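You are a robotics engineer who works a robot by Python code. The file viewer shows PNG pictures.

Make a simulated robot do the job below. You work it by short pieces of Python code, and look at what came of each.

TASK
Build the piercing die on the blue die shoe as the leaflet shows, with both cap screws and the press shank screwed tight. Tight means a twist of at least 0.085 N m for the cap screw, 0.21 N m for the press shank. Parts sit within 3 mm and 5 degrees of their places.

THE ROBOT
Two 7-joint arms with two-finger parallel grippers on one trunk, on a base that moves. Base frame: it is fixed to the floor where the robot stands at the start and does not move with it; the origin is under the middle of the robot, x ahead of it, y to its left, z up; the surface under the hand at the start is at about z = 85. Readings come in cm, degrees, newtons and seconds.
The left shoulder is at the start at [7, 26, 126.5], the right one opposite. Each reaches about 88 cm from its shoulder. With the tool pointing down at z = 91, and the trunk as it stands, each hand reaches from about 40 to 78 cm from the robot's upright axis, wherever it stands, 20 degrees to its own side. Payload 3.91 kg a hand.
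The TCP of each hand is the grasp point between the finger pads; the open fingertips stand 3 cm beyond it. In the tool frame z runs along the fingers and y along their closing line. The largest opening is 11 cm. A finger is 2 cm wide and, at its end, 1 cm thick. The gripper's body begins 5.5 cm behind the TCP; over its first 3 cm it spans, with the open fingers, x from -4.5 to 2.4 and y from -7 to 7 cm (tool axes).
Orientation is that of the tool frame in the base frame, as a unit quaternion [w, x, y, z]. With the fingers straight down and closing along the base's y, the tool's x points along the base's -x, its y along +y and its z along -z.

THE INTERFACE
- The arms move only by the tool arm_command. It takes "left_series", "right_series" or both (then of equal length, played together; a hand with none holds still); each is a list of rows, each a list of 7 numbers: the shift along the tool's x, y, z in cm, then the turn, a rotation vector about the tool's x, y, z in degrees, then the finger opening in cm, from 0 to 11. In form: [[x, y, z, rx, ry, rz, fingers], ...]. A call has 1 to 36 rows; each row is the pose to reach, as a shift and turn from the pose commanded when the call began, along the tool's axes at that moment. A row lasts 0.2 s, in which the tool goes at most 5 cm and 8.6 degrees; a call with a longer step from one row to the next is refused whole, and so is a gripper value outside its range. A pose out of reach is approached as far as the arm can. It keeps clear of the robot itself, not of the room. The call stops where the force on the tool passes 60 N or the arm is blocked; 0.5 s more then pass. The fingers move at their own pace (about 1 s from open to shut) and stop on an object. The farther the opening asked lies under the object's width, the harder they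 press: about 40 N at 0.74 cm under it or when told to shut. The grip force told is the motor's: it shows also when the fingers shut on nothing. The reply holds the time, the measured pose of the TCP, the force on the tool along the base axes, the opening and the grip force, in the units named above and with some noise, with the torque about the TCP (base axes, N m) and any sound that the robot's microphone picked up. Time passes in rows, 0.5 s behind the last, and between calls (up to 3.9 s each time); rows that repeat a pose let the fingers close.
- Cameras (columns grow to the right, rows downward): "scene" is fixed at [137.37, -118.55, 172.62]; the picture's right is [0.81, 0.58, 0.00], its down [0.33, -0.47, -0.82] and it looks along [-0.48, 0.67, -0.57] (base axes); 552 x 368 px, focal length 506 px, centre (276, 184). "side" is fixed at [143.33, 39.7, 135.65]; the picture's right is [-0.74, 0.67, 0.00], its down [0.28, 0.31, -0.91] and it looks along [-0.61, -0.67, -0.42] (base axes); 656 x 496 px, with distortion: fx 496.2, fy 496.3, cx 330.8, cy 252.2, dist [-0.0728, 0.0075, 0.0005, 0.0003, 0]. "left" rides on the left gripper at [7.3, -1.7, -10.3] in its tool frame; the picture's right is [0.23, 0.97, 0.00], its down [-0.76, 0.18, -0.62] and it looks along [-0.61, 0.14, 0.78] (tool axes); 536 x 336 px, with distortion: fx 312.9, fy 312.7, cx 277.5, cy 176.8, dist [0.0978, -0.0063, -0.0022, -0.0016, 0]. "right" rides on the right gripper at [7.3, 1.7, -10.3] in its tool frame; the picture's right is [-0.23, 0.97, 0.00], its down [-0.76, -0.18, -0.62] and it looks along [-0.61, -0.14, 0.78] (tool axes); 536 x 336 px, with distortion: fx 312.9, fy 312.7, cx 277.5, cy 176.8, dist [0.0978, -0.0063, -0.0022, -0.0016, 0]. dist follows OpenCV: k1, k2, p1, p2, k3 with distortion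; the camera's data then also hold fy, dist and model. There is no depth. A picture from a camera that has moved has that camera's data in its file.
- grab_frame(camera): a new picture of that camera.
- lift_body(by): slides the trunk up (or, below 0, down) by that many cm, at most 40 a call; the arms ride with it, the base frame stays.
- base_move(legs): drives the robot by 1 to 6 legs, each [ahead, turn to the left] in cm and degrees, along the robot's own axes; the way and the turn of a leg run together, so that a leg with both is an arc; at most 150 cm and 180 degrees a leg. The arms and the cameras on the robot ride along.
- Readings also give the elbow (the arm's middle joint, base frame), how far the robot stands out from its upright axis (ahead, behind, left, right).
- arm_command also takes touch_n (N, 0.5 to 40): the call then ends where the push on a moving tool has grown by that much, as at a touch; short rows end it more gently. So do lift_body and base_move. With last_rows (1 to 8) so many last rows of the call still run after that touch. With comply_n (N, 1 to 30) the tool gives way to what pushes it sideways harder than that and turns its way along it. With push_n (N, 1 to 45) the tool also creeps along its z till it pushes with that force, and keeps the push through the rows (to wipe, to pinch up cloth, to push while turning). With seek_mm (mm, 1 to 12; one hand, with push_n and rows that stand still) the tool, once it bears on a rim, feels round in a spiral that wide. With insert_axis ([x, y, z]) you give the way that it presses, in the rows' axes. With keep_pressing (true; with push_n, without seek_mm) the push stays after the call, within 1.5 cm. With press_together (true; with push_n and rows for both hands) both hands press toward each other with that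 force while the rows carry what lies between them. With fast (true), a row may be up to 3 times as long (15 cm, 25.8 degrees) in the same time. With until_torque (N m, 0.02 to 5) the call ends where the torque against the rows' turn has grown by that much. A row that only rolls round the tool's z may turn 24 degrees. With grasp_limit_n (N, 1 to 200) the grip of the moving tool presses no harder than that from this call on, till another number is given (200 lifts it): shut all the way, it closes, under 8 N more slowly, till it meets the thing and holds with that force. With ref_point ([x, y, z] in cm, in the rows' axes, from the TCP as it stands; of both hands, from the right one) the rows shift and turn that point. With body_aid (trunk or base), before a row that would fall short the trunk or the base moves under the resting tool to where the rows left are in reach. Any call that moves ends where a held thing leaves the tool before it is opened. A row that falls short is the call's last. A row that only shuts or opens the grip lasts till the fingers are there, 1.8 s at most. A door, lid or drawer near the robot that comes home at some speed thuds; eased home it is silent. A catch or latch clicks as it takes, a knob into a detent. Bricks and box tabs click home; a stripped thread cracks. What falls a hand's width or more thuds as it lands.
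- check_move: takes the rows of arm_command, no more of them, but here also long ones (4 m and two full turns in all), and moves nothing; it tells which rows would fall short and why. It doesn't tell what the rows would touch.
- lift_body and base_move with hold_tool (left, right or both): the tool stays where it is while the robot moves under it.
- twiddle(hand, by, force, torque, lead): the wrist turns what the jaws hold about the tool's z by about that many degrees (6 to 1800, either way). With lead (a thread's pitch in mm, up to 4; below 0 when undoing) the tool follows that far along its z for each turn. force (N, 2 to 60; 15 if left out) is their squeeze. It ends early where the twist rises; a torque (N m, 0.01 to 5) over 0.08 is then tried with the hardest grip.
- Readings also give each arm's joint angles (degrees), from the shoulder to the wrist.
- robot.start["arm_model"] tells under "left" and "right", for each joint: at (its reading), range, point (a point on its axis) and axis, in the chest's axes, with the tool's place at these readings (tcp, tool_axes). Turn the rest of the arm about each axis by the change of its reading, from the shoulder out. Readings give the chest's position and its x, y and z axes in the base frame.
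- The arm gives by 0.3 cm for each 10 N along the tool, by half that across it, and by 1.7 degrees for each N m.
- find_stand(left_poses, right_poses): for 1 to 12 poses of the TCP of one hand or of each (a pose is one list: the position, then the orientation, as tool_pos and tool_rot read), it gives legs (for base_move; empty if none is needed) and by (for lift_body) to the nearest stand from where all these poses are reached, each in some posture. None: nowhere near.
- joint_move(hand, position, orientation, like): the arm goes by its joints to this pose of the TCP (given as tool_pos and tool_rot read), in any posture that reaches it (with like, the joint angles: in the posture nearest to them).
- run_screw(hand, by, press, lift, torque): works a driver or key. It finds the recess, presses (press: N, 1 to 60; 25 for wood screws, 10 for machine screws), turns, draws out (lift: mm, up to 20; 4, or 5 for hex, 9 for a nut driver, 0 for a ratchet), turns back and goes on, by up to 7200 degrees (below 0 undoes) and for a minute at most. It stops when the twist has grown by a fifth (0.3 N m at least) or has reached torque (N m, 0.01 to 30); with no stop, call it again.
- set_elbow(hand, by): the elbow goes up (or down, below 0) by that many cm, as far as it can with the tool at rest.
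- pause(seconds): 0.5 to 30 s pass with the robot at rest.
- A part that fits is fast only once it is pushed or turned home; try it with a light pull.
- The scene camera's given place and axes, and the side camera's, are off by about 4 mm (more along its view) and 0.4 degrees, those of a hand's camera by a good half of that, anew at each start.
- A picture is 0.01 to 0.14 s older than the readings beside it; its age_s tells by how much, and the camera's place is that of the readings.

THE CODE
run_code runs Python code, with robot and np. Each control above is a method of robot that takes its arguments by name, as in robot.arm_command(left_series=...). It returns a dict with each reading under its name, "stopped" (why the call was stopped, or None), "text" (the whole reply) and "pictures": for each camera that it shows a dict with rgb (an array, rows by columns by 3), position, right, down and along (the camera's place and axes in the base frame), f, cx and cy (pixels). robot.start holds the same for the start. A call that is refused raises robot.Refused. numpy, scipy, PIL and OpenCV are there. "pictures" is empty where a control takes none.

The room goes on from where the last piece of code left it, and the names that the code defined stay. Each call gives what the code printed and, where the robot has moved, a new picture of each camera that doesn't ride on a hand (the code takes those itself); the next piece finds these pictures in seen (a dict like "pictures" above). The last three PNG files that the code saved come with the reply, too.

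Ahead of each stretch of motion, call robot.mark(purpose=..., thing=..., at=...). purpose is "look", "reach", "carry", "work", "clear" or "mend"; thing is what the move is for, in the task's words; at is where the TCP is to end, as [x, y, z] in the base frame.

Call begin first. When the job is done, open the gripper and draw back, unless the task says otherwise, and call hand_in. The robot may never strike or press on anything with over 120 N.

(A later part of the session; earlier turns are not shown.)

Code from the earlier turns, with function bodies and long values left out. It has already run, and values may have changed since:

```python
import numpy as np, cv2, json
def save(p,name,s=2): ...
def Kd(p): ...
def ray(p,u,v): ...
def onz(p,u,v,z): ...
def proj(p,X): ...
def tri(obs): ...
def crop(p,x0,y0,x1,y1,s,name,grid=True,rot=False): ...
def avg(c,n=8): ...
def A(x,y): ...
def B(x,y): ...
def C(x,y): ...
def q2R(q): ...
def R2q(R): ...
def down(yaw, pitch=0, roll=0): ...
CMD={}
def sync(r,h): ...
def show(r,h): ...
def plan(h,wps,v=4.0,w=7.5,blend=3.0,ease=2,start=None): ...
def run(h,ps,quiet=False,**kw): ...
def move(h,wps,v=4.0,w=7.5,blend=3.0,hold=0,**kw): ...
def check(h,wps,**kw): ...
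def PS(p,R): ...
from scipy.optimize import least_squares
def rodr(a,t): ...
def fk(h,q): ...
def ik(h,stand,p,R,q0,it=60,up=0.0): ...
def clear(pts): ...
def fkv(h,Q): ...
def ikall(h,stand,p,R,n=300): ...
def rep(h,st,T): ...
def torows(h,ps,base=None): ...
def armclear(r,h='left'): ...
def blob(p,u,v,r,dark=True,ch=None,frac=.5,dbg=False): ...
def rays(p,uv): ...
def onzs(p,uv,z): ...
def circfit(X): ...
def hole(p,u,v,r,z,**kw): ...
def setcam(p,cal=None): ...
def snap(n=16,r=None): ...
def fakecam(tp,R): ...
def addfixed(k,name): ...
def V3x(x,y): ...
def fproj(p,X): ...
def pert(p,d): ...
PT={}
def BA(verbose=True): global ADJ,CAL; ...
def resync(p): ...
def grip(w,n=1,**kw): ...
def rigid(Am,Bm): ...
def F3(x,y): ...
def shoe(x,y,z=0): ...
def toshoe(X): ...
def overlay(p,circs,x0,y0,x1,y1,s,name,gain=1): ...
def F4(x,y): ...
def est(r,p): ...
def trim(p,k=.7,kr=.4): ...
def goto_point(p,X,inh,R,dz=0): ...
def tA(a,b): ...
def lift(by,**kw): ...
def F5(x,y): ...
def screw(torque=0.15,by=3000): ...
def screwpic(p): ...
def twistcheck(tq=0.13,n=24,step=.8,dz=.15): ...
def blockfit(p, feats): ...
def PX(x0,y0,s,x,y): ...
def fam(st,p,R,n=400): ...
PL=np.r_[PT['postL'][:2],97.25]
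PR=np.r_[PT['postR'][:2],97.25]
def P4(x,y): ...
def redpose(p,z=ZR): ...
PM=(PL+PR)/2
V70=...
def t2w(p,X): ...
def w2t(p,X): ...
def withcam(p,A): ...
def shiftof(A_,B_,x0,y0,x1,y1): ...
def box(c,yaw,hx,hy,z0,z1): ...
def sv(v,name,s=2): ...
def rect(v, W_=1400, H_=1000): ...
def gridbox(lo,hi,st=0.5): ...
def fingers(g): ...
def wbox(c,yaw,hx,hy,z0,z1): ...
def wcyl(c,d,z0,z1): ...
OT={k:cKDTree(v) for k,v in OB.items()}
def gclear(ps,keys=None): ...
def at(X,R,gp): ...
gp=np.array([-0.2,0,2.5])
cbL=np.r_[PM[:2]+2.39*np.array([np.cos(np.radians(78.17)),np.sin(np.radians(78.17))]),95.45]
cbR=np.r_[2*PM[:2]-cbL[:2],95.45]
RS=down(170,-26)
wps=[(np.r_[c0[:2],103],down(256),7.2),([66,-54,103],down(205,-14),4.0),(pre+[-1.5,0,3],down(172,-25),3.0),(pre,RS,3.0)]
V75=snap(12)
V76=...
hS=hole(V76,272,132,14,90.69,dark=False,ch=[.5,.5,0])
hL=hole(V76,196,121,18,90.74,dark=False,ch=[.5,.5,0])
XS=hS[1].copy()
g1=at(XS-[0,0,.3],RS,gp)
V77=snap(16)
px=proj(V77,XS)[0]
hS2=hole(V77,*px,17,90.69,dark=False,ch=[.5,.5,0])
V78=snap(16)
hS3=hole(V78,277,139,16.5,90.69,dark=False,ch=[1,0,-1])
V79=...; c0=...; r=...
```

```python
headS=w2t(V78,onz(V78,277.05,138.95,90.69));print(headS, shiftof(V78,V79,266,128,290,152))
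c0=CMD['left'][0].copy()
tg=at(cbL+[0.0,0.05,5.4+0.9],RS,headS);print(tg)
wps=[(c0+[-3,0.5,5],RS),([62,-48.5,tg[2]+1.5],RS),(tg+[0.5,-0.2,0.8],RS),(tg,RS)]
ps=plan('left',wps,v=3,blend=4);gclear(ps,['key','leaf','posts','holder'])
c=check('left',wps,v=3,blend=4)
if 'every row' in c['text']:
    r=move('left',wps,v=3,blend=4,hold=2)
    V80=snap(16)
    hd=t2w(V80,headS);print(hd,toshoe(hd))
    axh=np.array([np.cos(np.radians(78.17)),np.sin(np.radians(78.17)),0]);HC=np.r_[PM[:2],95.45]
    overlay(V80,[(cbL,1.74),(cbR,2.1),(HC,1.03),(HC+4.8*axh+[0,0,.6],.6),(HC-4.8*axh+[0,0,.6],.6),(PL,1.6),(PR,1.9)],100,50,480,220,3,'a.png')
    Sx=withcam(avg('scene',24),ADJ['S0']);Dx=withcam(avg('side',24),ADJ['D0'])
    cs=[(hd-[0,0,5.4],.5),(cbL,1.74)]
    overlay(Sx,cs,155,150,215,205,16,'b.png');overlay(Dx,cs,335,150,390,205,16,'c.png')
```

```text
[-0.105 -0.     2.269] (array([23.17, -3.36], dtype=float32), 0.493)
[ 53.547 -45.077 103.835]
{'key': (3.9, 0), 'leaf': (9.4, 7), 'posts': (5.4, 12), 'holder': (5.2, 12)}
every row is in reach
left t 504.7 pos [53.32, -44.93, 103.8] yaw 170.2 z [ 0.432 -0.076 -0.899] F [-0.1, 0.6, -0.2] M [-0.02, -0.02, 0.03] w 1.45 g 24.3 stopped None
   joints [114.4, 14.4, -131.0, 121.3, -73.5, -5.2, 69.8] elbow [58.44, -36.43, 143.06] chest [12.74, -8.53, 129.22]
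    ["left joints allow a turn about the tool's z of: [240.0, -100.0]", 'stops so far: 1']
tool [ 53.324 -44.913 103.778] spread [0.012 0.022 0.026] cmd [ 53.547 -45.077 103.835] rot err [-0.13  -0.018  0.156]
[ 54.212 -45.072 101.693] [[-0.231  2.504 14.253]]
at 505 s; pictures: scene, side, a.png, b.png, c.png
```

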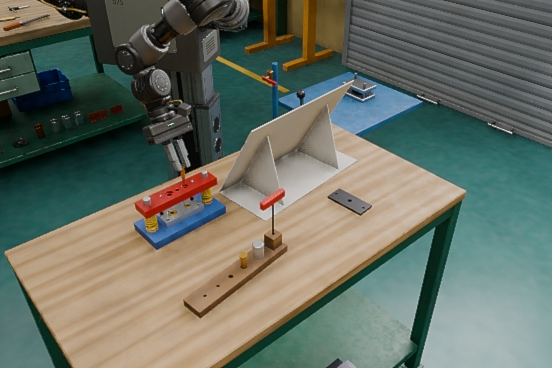

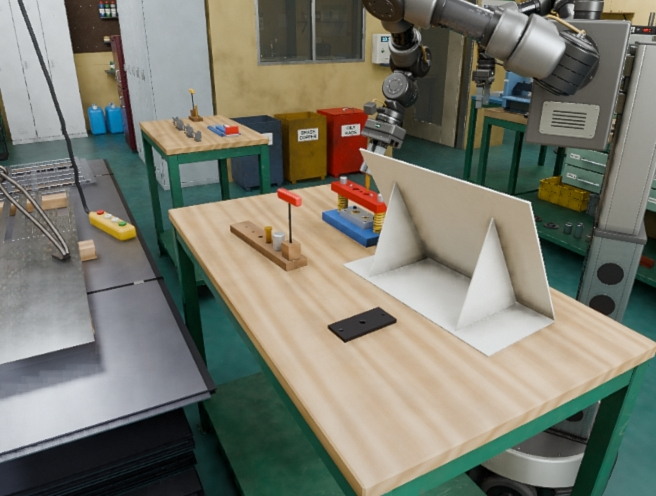

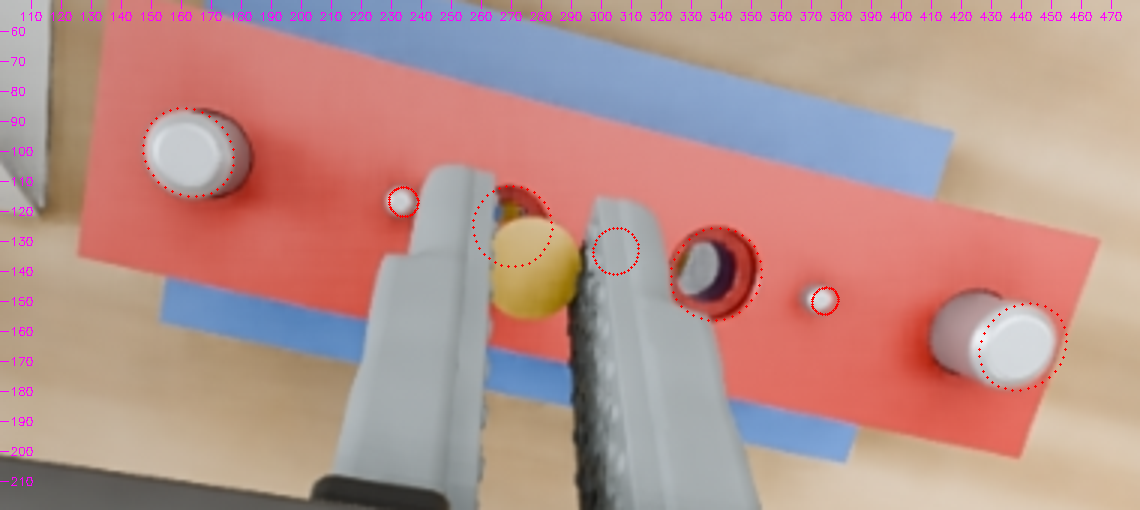

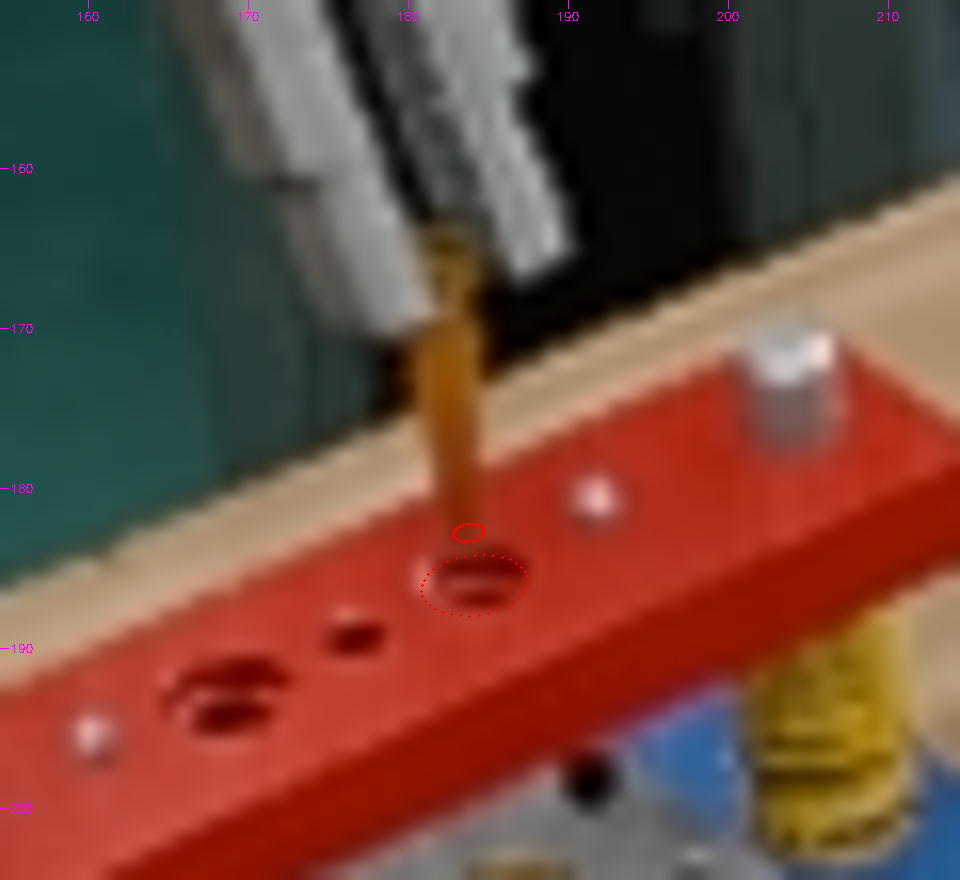

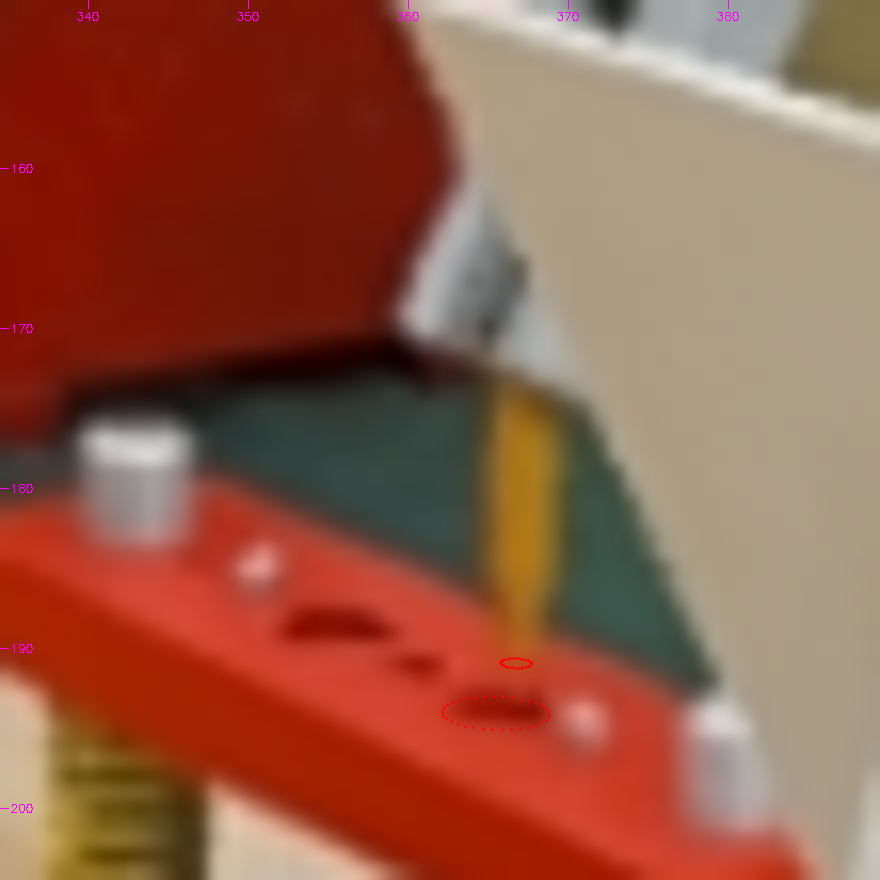

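```python
def edgefit(p,c,d,ch,sign,angs=None,w=0.25):
    g=np.asarray(p['rgb'],np.float32)@np.array(ch,np.float32)
    from scipy.ndimage import map_coordinates,gaussian_filter1d
    pts=[]
    for t in np.radians(angs if angs is not None else np.arange(0,360,8)):
        rr=np.linspace(d/2-w,d/2+w,61);X=np.c_[c[0]+rr*np.cos(t),c[1]+rr*np.sin(t),np.full(61,c[2])]
        q=proj(p,X);v=map_coordinates(g,[q[:,1],q[:,0]],order=3)
        dv=sign*gaussian_filter1d(v,2,order=1);i=np.argmax(dv);pts.append(X[i])
    pts=np.array(pts)
    f=least_squares(lambda x:np.hypot(pts[:,0]-x[0],pts[:,1]-x[1])-x[2],[c[0],c[1],d/2],loss='cauchy',f_scale=0.02)
    return np.r_[f.x[:2],c[2]],round(2*f.x[2],3),round(float(np.median(np.abs(f.fun))),3)
eR=edgefit(V80,cbR,2.1,[0,1,1],1,np.r_[0:100:6,200:360:6],0.15);print(eR,cbR)
pa=hole(V80,*proj(V80,HC+4.8*axh+[0,0,.6])[0],4.5,96.05,dark=False,ch=[-1,1,1]);pb=hole(V80,*proj(V80,HC-4.8*axh+[0,0,.6])[0],4.5,96.05,dark=False,ch=[-1,1,1]);print(pa,pb)
hd_=edgefit(V80,t2w(V80,headS),1.59,[0,1,-1],-1,np.r_[-40:50:6,140:220:6],0.15);print(hd_,hd)
crop(V80,225,95,385,170,7,'a.png')
```

```text
(array([ 53.494, -49.865,  95.45 ]), np.float64(2.101), 0.011) [ 53.454 -49.962  95.45 ]
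(array([232.815, 116.593]), array([ 54.943, -42.845,  96.05 ]), np.float64(0.5342510063239259), np.float64(0.00731220005940258)) (array([372.463, 149.187]), array([ 53.008, -52.165,  96.05 ]), np.float64(0.5828189008645075), np.float64(0.0192534799126418))
(array([ 54.208, -45.038, 101.693]), np.float64(1.609), 0.005) [ 54.212 -45.072 101.693]
at 505 s; pictures: a.png
```

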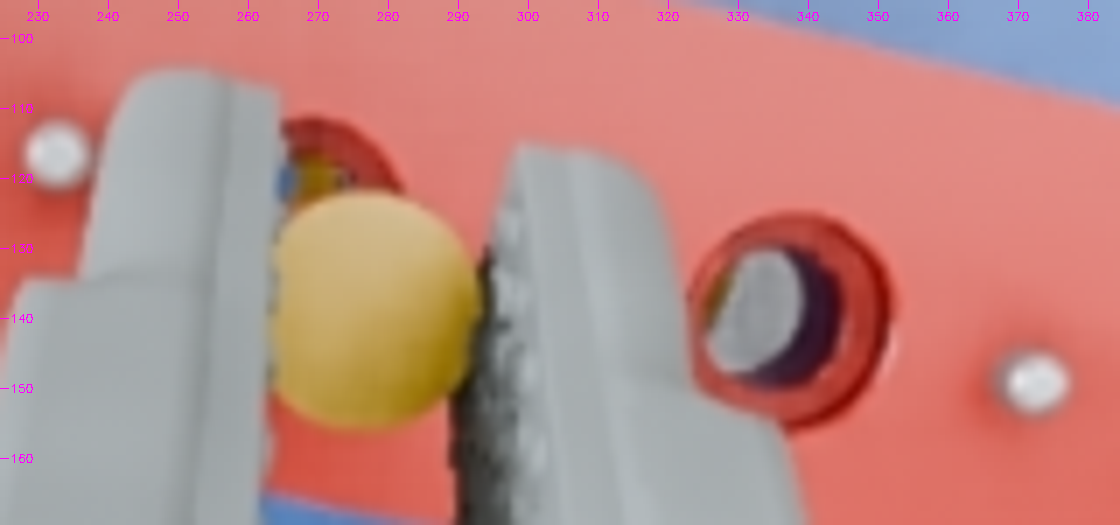

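```python
def cbs(p):
    e=edgefit(p,cbR_m,2.1,[0,1,1],1,np.r_[0:100:6,200:360:6],0.2);return e
cbR_m=eR[0];cbL_m=cbR_m+4.78*axh
headS=w2t(V80,(hd_[0]+hd)/2)
err=cbL_m-t2w(V80,headS);print(err)
c0=CMD['left'][0].copy()
r=move('left',[(c0+[0.7*err[0],0.7*err[1],-1.0],RS)],v=0.4,hold=2,touch_n=4)
V81=snap(16);e=cbs(V81);hd=t2w(V81,headS);print(e,'err',e[0]+4.78*axh-hd)
```

```text
[ 0.263 -0.132 -6.243]
left t 506.2 pos [53.66, -45.23, 102.63] yaw 170.2 z [ 0.432 -0.076 -0.899] F [0.3, 0.0, -0.2] M [-0.01, -0.02, -0.01] w 1.45 g 24.9 stopped None
   joints [113.0, 14.5, -131.6, 120.1, -73.2, -6.5, 69.0] elbow [58.52, -36.48, 141.92] chest [12.85, -8.57, 129.23]
    ["left joints allow a turn about the tool's z of: [240.0, -100.0]", 'stops so far: 1']
tool [ 53.69  -45.191 102.646] spread [0.032 0.028 0.059] cmd [ 53.731 -45.17  102.835] rot err [-0.115  0.002  0.151]
(array([ 53.495, -49.901,  95.45 ]), np.float64(2.112), 0.012) err [-0.1    0.109 -5.111]
at 506 s; pictures: scene, side
```

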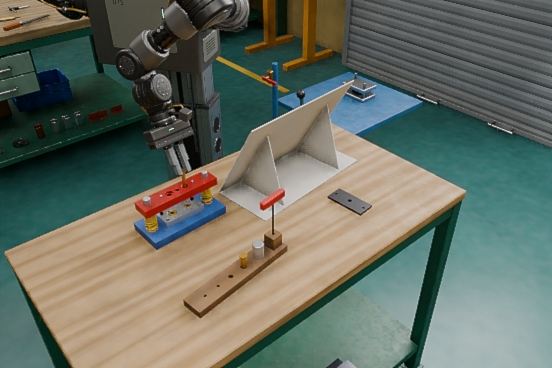

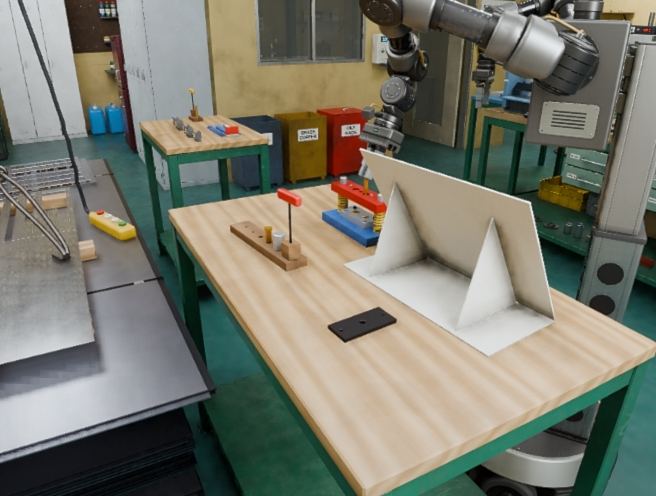

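```python
err=e[0]+4.78*axh-hd
c0=CMD['left'][0].copy()
r=move('left',[(c0+[0.8*err[0],0.8*err[1],-0.35],RS),(c0+[0.8*err[0],0.8*err[1],-1.25],RS)],v=0.35,blend=0.2,hold=1,touch_n=4)
V82=snap(16);e=cbs(V82);hd=t2w(V82,headS);err=e[0]+4.78*axh-hd;print(e,'err',err,hd)
if not r['stopped'] and np.hypot(*err[:2])<0.07:
    c0=CMD['left'][0].copy()
    r=move('left',[(c0+[0.6*err[0],0.6*err[1],-0.3],RS),(c0+[0.6*err[0],0.6*err[1],-(hd[2]-97.05)],RS)],v=0.35,blend=0.2,hold=1,touch_n=4)
    V83=snap(16);hd=t2w(V83,headS);print(hd)
    crop(V83,200,80,400,190,5,'a.png')
Sx=withcam(avg('scene',24),ADJ['S0']);Dx=withcam(avg('side',24),ADJ['D0'])
cs=[(hd-[0,0,5.4],.5),(cbL,1.74)]
overlay(Sx,cs,155,160,215,215,16,'b.png');overlay(Dx,cs,335,165,390,220,16,'c.png')
```

```text
left t 507.8 pos [53.65, -45.02, 101.49] yaw 170.2 z [ 0.432 -0.076 -0.899] F [0.4, -0.9, -0.4] M [0.02, -0.01, 0.01] w 1.45 g 24.6 stopped None
   joints [111.3, 14.2, -132.1, 119.7, -73.0, -8.1, 69.5] elbow [58.56, -36.76, 140.66] chest [12.85, -8.57, 129.23]
    ["left joints allow a turn about the tool's z of: [240.0, -100.0]", 'stops so far: 1']
tool [ 53.675 -45.017 101.437] spread [0.018 0.013 0.069] cmd [ 53.651 -45.082 101.585] rot err [-0.116 -0.032  0.184]
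(array([ 53.487, -49.913,  95.45 ]), np.float64(2.128), 0.009) err [-0.094 -0.076 -3.903] [ 54.561 -45.158  99.353]
at 508 s; pictures: scene, side, b.png, c.png
```

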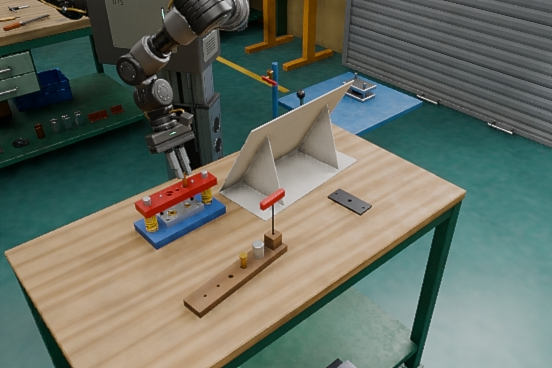

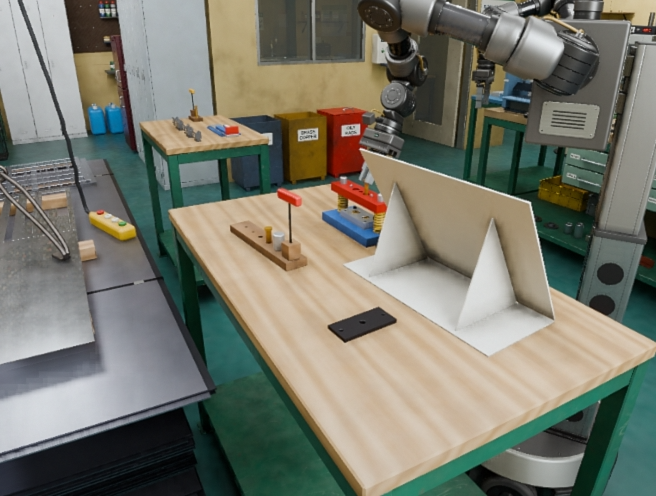

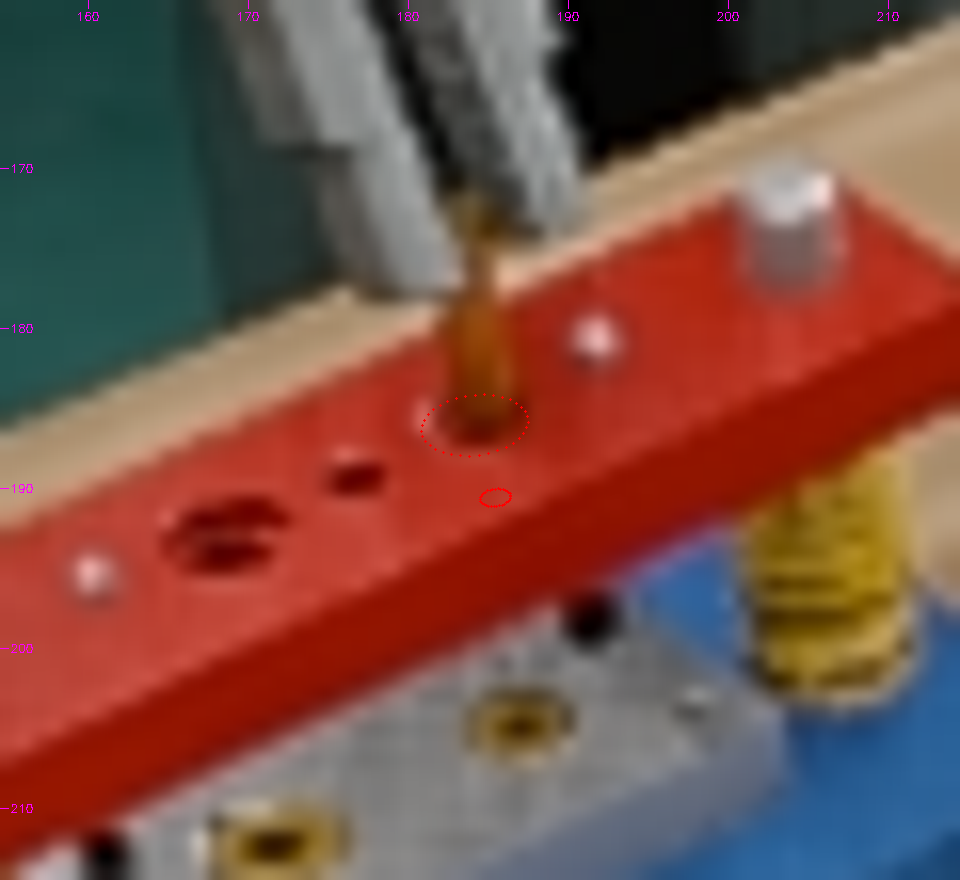

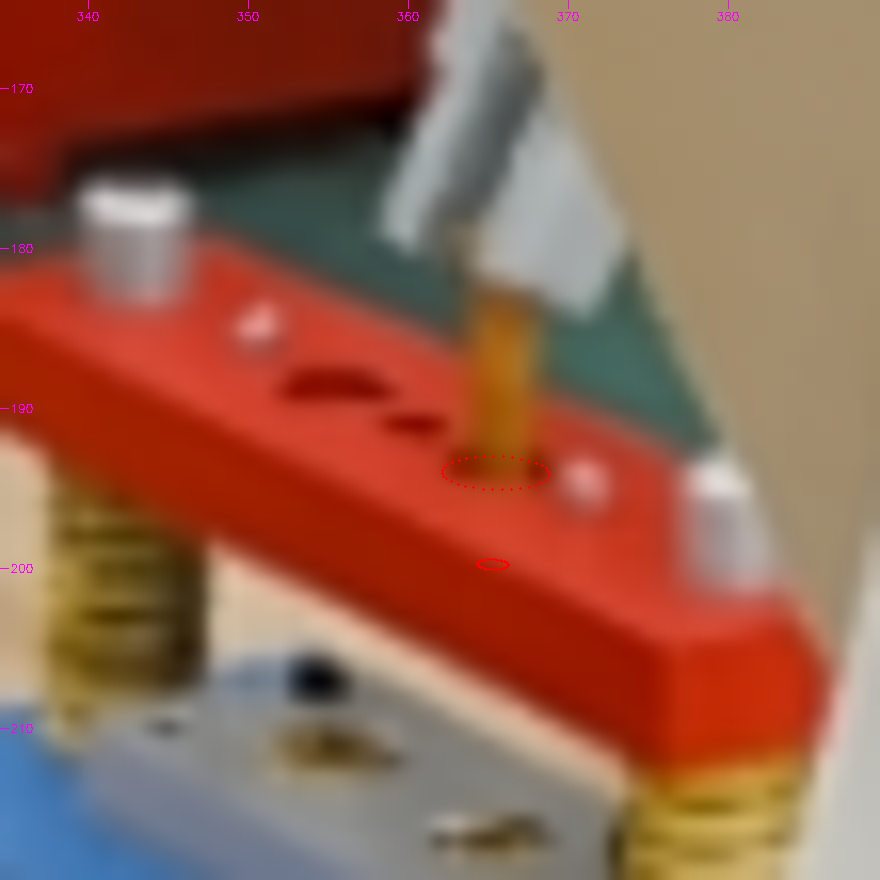

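```python
c0=CMD['left'][0].copy()
dxy=np.array([0.8*err[0],0.5*err[1]])
r=move('left',[(c0+[*dxy,-0.2],RS),(c0+[*dxy,-(hd[2]-97.05)],RS)],v=0.3,blend=0.15,hold=1,touch_n=4)
V83=snap(16);hd=t2w(V83,headS);e=cbs(V83);print(hd,e[0]+4.78*axh-hd)
crop(V83,200,80,400,190,5,'a.png')
Sx=withcam(avg('scene',24),ADJ['S0']);Dx=withcam(avg('side',24),ADJ['D0'])
cs=[(hd-[0,0,5.4],.5),(cbL,1.74)]
overlay(Sx,cs,155,160,215,215,16,'b.png');overlay(Dx,cs,335,165,390,220,16,'c.png')
```

```text
left t 510.2 pos [53.59, -45.08, 99.24] yaw 170.2 z [ 0.432 -0.076 -0.899] F [0.4, 0.1, -1.1] M [0.01, -0.02, 0.02] w 1.45 g 24.1 stopped None
   joints [108.3, 13.1, -133.9, 117.7, -71.5, -10.6, 69.6] elbow [58.37, -37.88, 139.21] chest [12.87, -8.62, 129.43]
    ["left joints allow a turn about the tool's z of: [240.0, -100.0]", 'stops so far: 1']
tool [ 53.609 -45.123  99.15 ] spread [0.048 0.046 0.098] cmd [ 53.576 -45.121  99.283] rot err [-0.166 -0.024  0.206]
[ 54.495 -45.266  97.066] [ 0.001  0.026 -1.616]
at 510 s; pictures: scene, side, a.png, b.png, c.png
```

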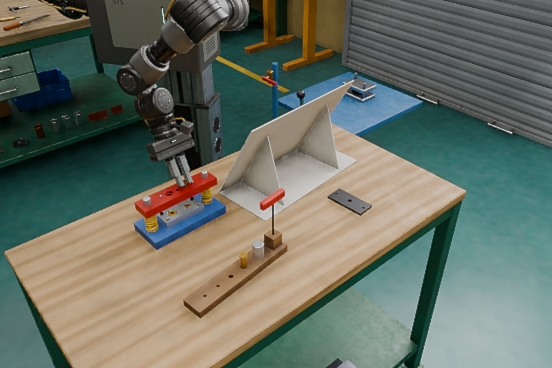

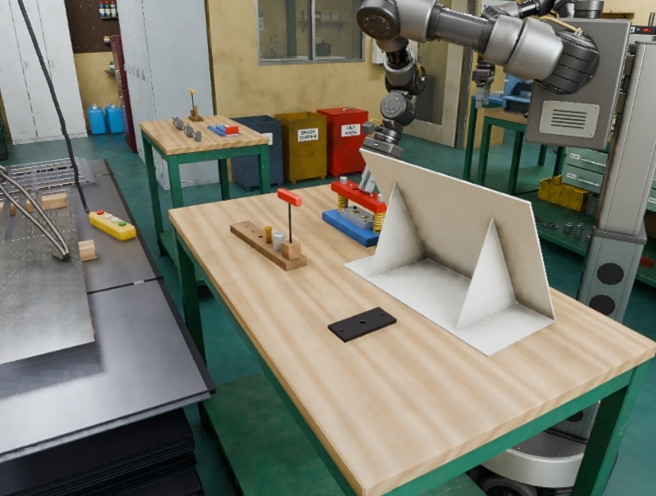

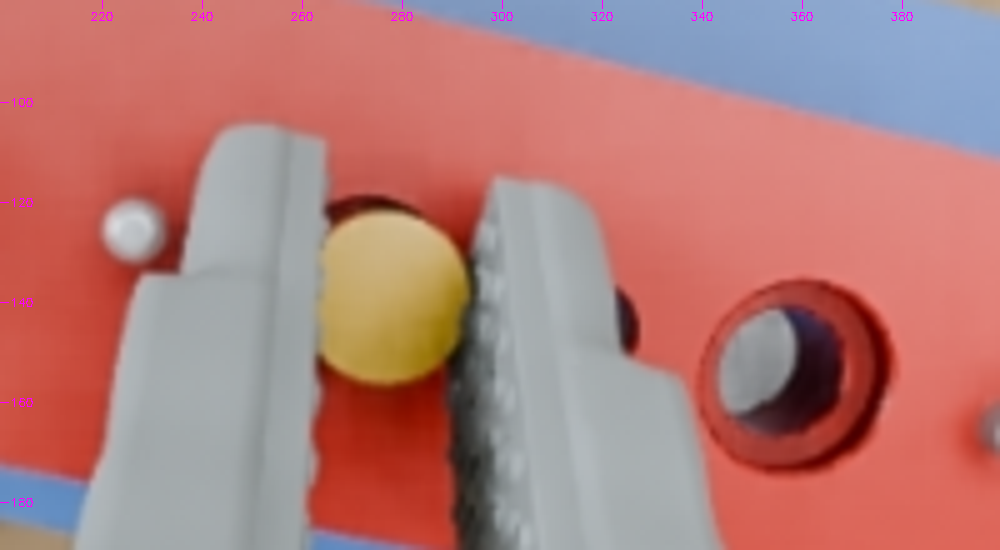

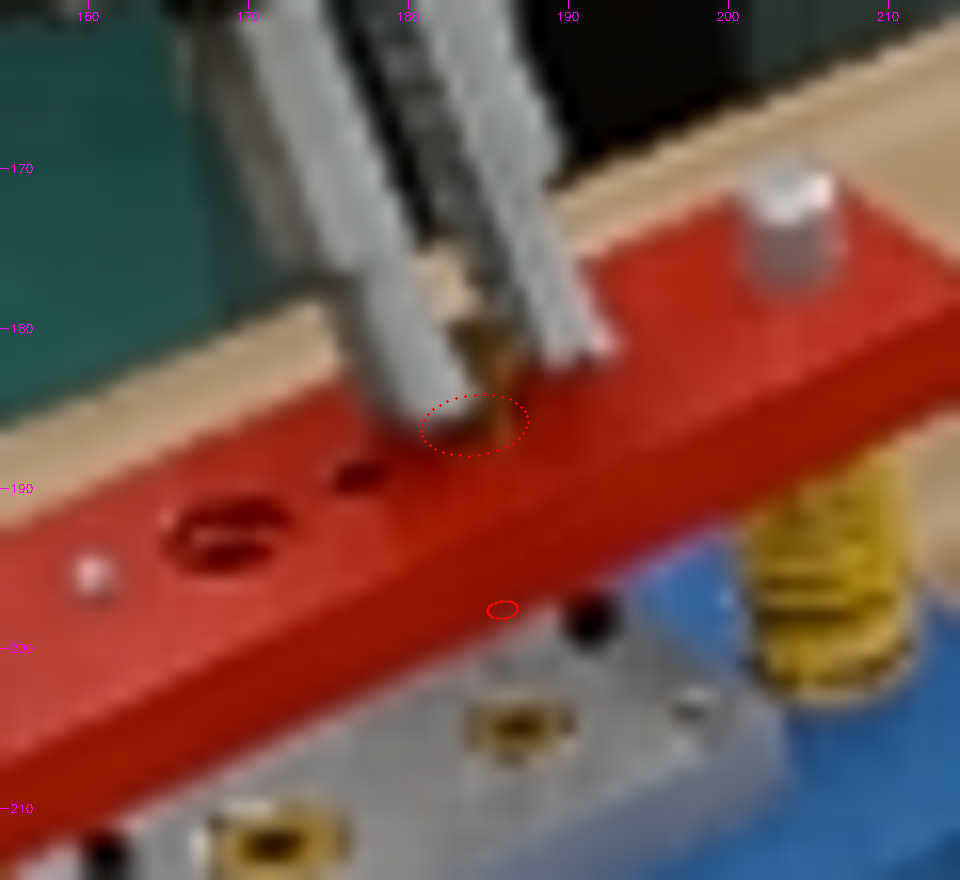

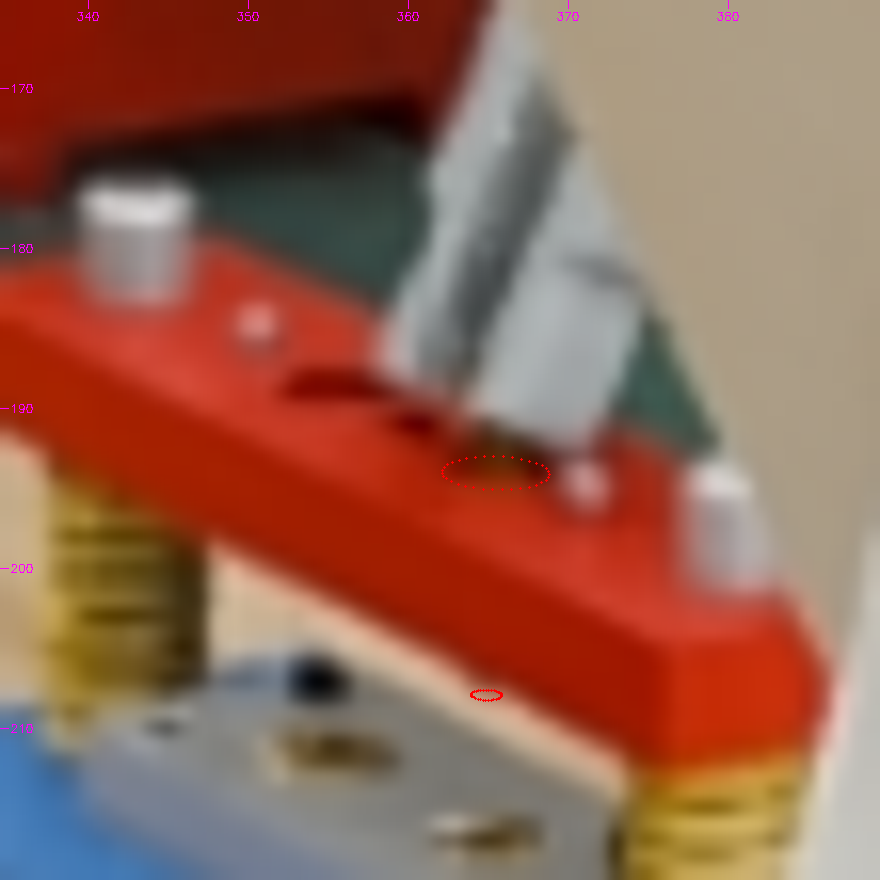

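```python
robot.mark(purpose='clear',thing='small punch',at=[float(x) for x in CMD['left'][0]])
r=grip(2.3)
V84=snap(16)
overlay(V84,[(cbL_m,1.59),(cbL_m,1.74)],200,80,400,190,5,'a.png')
Sx=withcam(avg('scene',24),ADJ['S0']);Dx=withcam(avg('side',24),ADJ['D0'])
cs=[(cbL-[0,0,5.4],.5),(cbL,1.74)]
overlay(Sx,cs,155,160,215,215,16,'b.png');overlay(Dx,cs,335,165,390,220,16,'c.png')
```

```text
left t 511.0 pos [53.58, -45.1, 99.23] yaw 170.2 z [ 0.432 -0.076 -0.899] F [0.0, 0.0, -1.3] M [0.0, -0.03, -0.01] w 2.25 g 0.1 stopped None
   joints [108.2, 13.0, -133.9, 117.7, -71.5, -10.5, 69.6] elbow [58.37, -37.88, 139.21] chest [12.87, -8.62, 129.43]
    ["left joints allow a turn about the tool's z of: [240.0, -100.0]", 'stops so far: 1']
tool [ 53.579 -45.116  99.117] spread [0.013 0.011 0.092] cmd [ 53.576 -45.121  99.283] rot err [-0.101 -0.015  0.182]
at 511 s; pictures: scene, side, a.png, b.png, c.png
```

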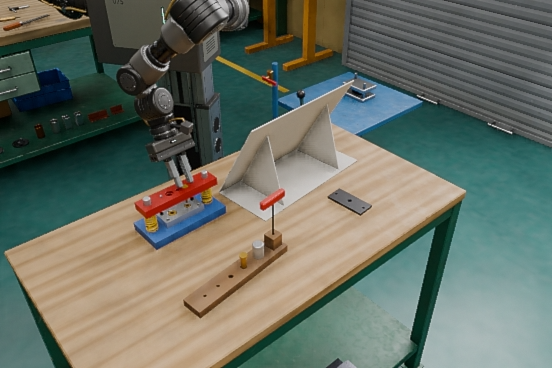

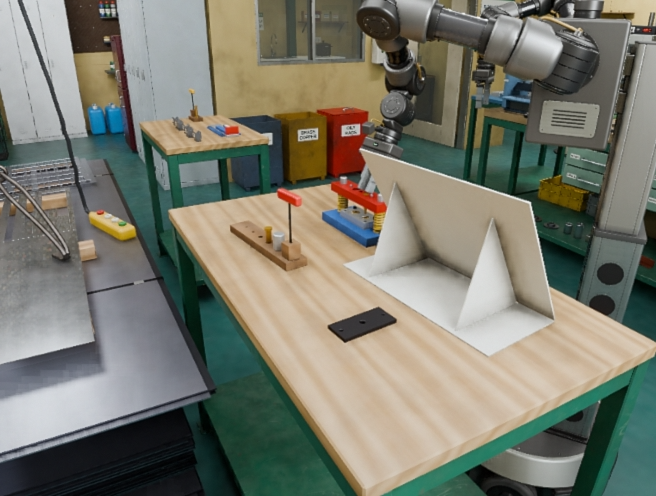

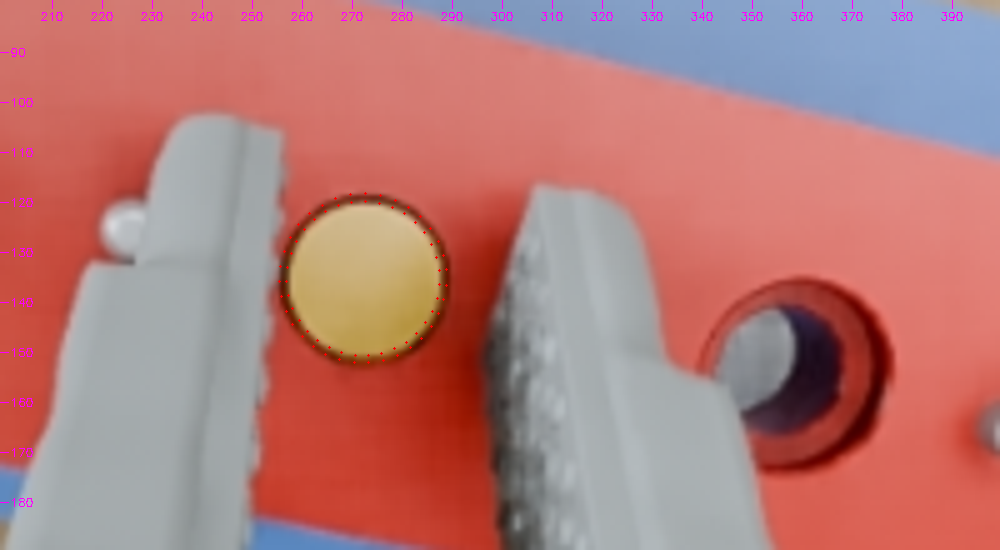

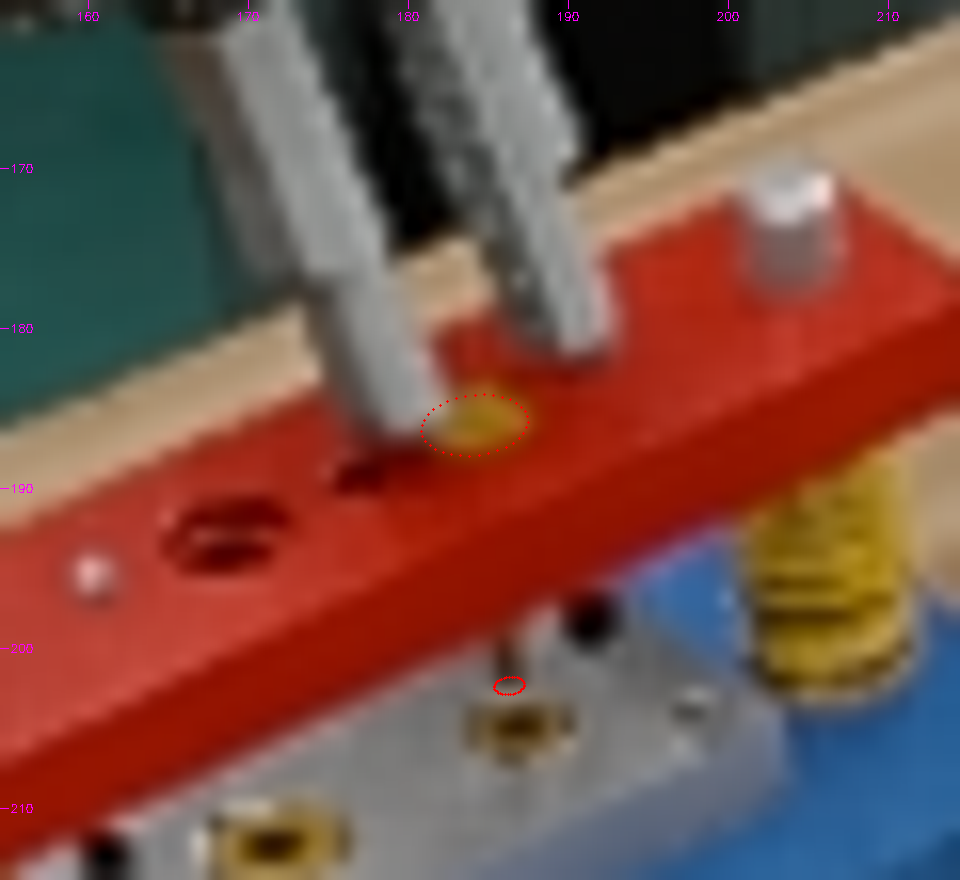

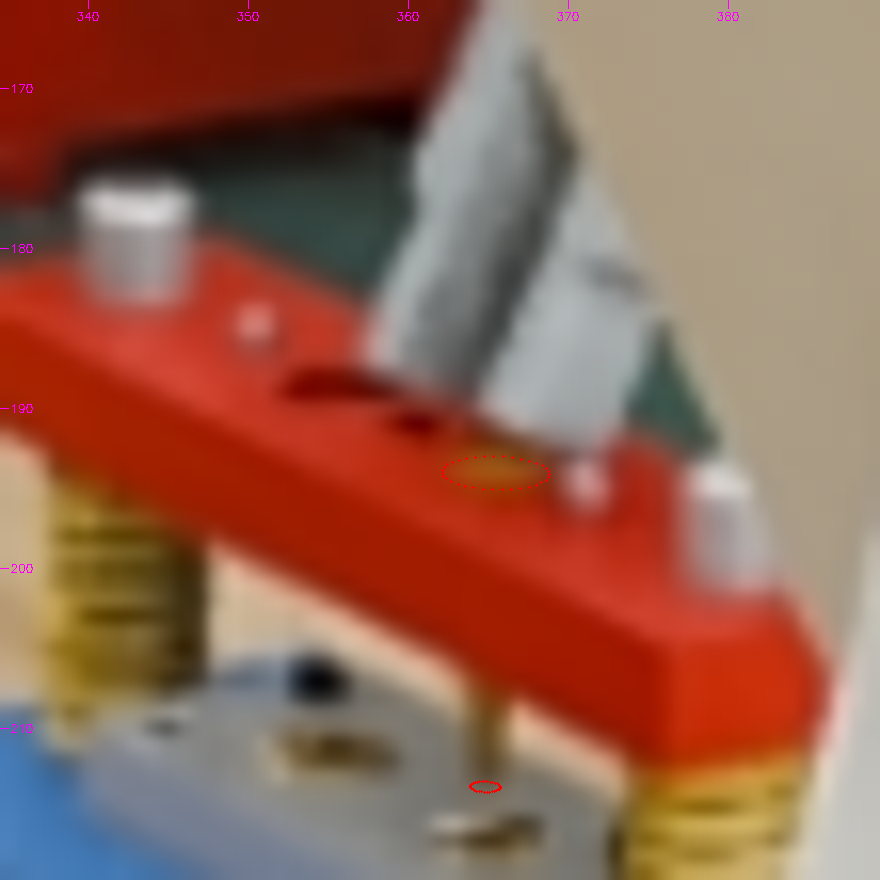

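```python
RL=down(192,-28)
XL=np.array([80.10,-52.89,90.74])
OT.pop('pS',None)
pre=at(XL+[0,0,2.6],RL,gp);print(pre)
c0=CMD['left'][0].copy()
wps=[(c0+[0.3,0,3],RS,2.4),([66,-51.5,101],down(183,-27),3.1),(pre+[-1.5,-0.2,2.2],RL,3.1),(pre,RL,3.1)]
ps=plan('left',wps,v=3,w=7,blend=3);print(len(ps));gclear(ps)
c=check('left',wps,v=3,w=7,blend=3)
if 'every row' in c['text']:
    robot.mark(purpose='reach',thing='large punch',at=[float(x) for x in at(XL-[0,0,.3],RL,gp)])
    r=move('left',wps,v=3,w=7,blend=3,hold=2)
    print(armclear(r))
    V85=snap(16)
    px=proj(V85,XL)[0]
    hL=edgefit(V85,XL,1.95,[0,1,0],-1);print(hL)
    overlay(V85,[(XL,1.95),(np.r_[XL[:2],86.6],1.55),(PT['shank'],2.7)],100,0,400,230,4,'a.png')
    Dx=withcam(avg('side',16),ADJ['D0']);crop(Dx,235,150,325,265,8,'b.png')
```

```text
[ 79.125 -53.097  95.641]
13
{'key': (2.6, 12), 'blk': (6.6, 12), 'leaf': (9.8, 3), 'posts': (3.4, 0), 'holder': (2.0, 0), 'pL': (1.9, 12), 'shank': (2.3, 12)}
every row is in reach
left t 514.5 pos [79.24, -53.14, 95.73] yaw -167.9 z [ 0.46   0.096 -0.883] F [0.1, -0.2, -0.2] M [-0.02, 0.03, 0.01] w 3.08 g 0.0 stopped None
   joints [93.7, 24.1, -132.2, 54.7, -69.7, 0.0, 25.9] elbow [64.4, -34.63, 129.34] chest [12.89, -8.56, 129.23]
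    ["left joints allow a turn about the tool's z of: [200.0, -160.0]", 'stops so far: 1']
17.00382221893056
tool [ 79.232 -53.133  95.625] spread [0.008 0.017 0.077] cmd [ 79.125 -53.097  95.641] rot err [-0.12  -0.066  0.153]
(array([ 80.173, -52.824,  90.74 ]), np.float64(2.003), 0.004)
at 514 s; pictures: scene, side, a.png, b.png
```

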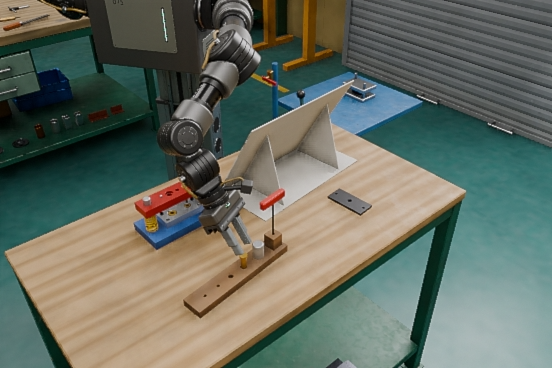

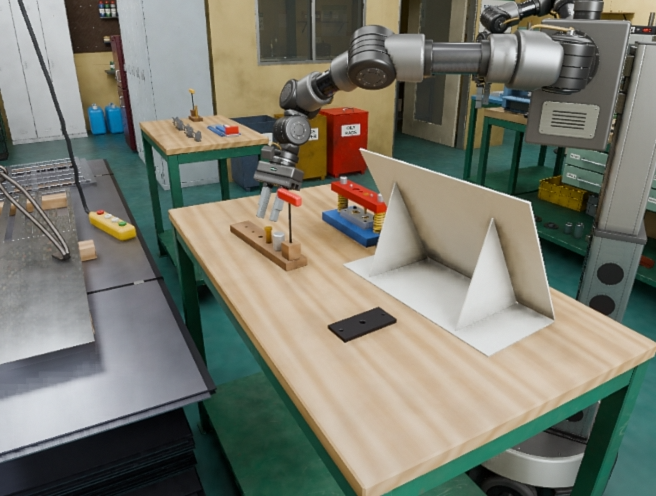

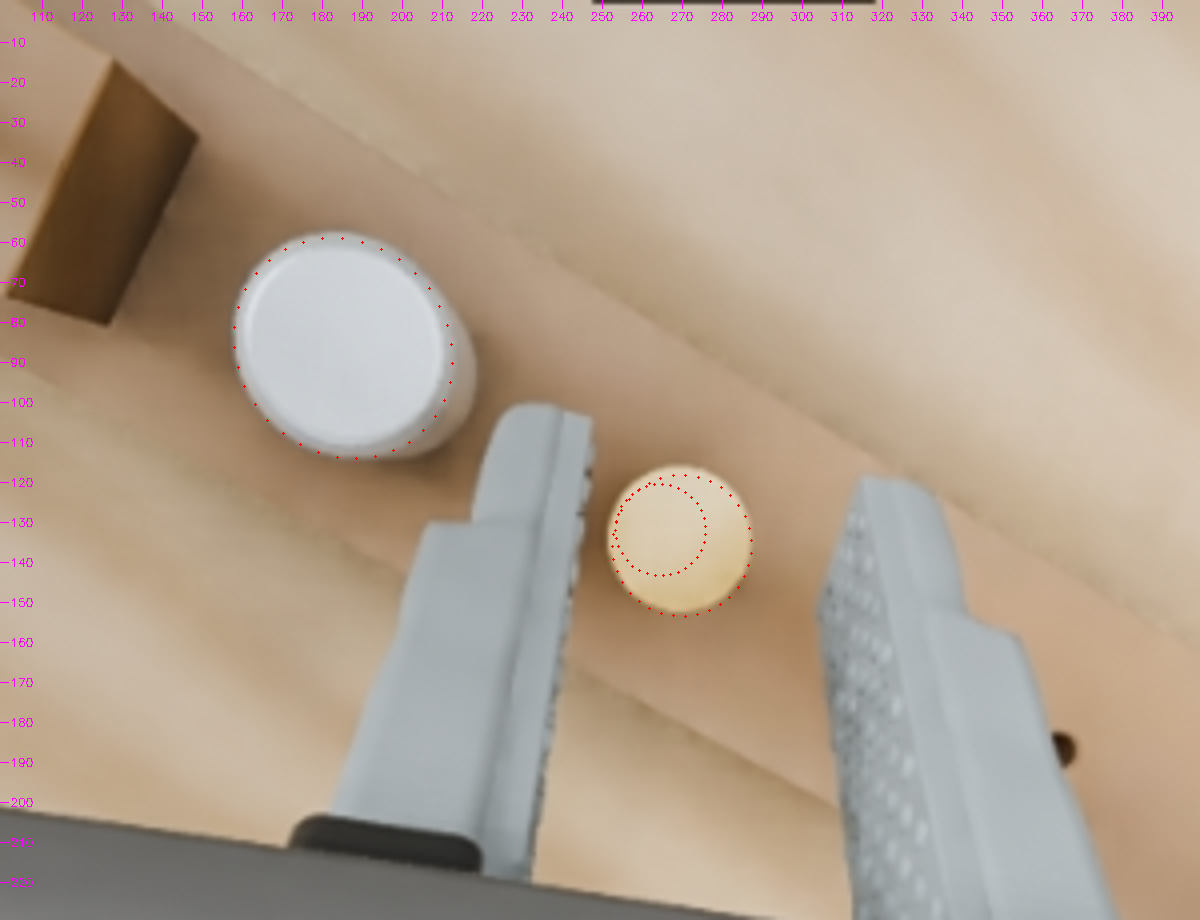

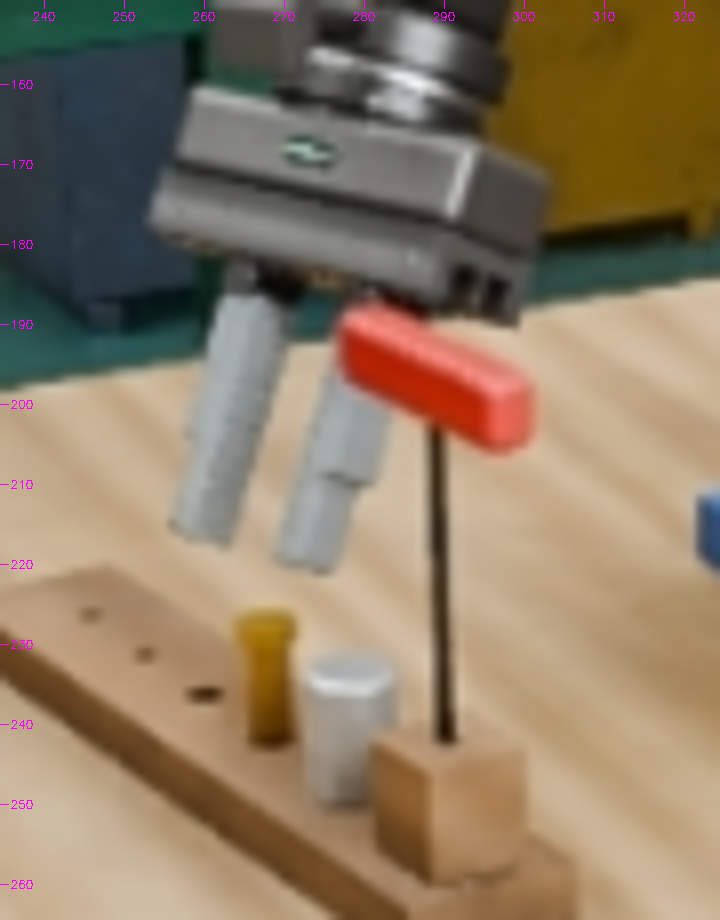

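```python
XL=hL[0].copy()
eS=edgefit(V85,PT['shank']-[0,0,.2],2.8,[-1,0,1],-1,np.r_[30:150:6]);print('shank',eS)
trim(V85,0.6,0.4)
g1=at(XL-[0,0,.3],RL,gp)
r=move('left',[(g1,RL,3.1)],v=0.8,hold=2,touch_n=3)
V86=snap(16)
hL2=edgefit(V86,XL,2.0,[0,1,0],-1);q=w2t(V86,hL2[0]-[0,0,.3]);print(hL2,q)
if not r['stopped'] and abs(q[1])<0.15:
    r=grip(1.3)
    V87=snap(16)
    hL3=edgefit(V87,hL2[0],2.0,[0,1,-.5],-1,np.r_[-40:60:6,140:240:6],0.15);print(hL3)
    headL=w2t(V87,hL3[0]);print(headL)
    crop(V87,180,60,360,200,6,'a.png')
    if r['left_grip_force']>12 and r['left_width']>1.6:
        robot.mark(purpose='carry',thing='large punch',at=[float(x) for x in at(cbR_m+[0,0,1.6],RL,headL)])
        c0=CMD['left'][0].copy()
        r=move('left',[(c0+[0,0,3.2],RL)],v=0.9,hold=0)
        V88=snap(16)
        Sx=withcam(avg('scene',24),ADJ['S0']);Dx=withcam(avg('side',24),ADJ['D0'])
        X=t2w(V88,headL);cs=[(X-[0,0,d],w_) for d,w_ in ((2,1.4),(4,1.4),(5.4,.9))]
        overlay(Sx,cs,215,225,275,280,16,'b.png');overlay(Dx,cs,245,200,300,255,16,'c.png')
```

```text
shank (array([ 80.72 , -47.867,  90.619]), np.float64(2.812), 0.003)
left t 516.4 pos [79.15, -52.99, 92.79] yaw -167.9 z [ 0.46   0.096 -0.883] F [0.8, -0.2, 0.3] M [-0.01, 0.02, -0.03] w 3.08 g 0.1 stopped None
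   joints [89.5, 23.7, -129.5, 51.0, -68.8, -2.2, 24.1] elbow [63.98, -35.12, 126.68] chest [12.88, -8.55, 129.22]
    ["left joints allow a turn about the tool's z of: [200.0, -170.0]", 'stops so far: 1']
tool [ 79.173 -53.043  92.716] spread [0.016 0.038 0.104] cmd [ 79.198 -53.032  92.741] rot err [-0.157 -0.068  0.151]
(array([ 80.118, -52.839,  90.74 ]), np.float64(1.995), 0.003) [-0.216 -0.008  2.463]
left t 517.2 pos [79.13, -53.02, 92.75] yaw -168.1 z [ 0.462  0.095 -0.882] F [-1.0, 0.3, -0.3] M [-0.02, 0.06, 0.04] w 1.86 g 31.5 stopped None
   joints [89.4, 23.7, -129.6, 51.0, -68.7, -2.2, 23.9] elbow [63.83, -34.88, 126.88] chest [12.87, -8.56, 129.22]
    ["left joints allow a turn about the tool's z of: [200.0, -170.0]", 'stops so far: 1']
tool [ 79.123 -53.042  92.681] spread [0.063 0.035 0.051] cmd [ 79.198 -53.032  92.741] rot err [-0.044 -0.074 -0.113]
(array([ 80.102, -52.816,  90.74 ]), np.float64(1.998), 0.003)
[-0.026 -0.021  2.185]
left t 518.7 pos [79.08, -52.98, 95.91] yaw -168.1 z [ 0.459  0.095 -0.884] F [-0.3, 0.2, 0.0] M [0.01, 0.0, -0.02] w 1.86 g 31.6 stopped None
   joints [93.1, 25.3, -128.5, 54.8, -71.8, -2.6, 24.3] elbow [65.14, -34.35, 129.42] chest [12.89, -8.56, 129.22]
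    ["left joints allow a turn about the tool's z of: [200.0, -160.0]", 'stops so far: 1']
tool [ 79.139 -52.994  95.874] spread [0.062 0.084 0.028] cmd [ 79.198 -53.032  95.941] rot err [-0.107 -0.004 -0.076]
at 519 s; pictures: scene, side, a.png, b.png, c.png
```

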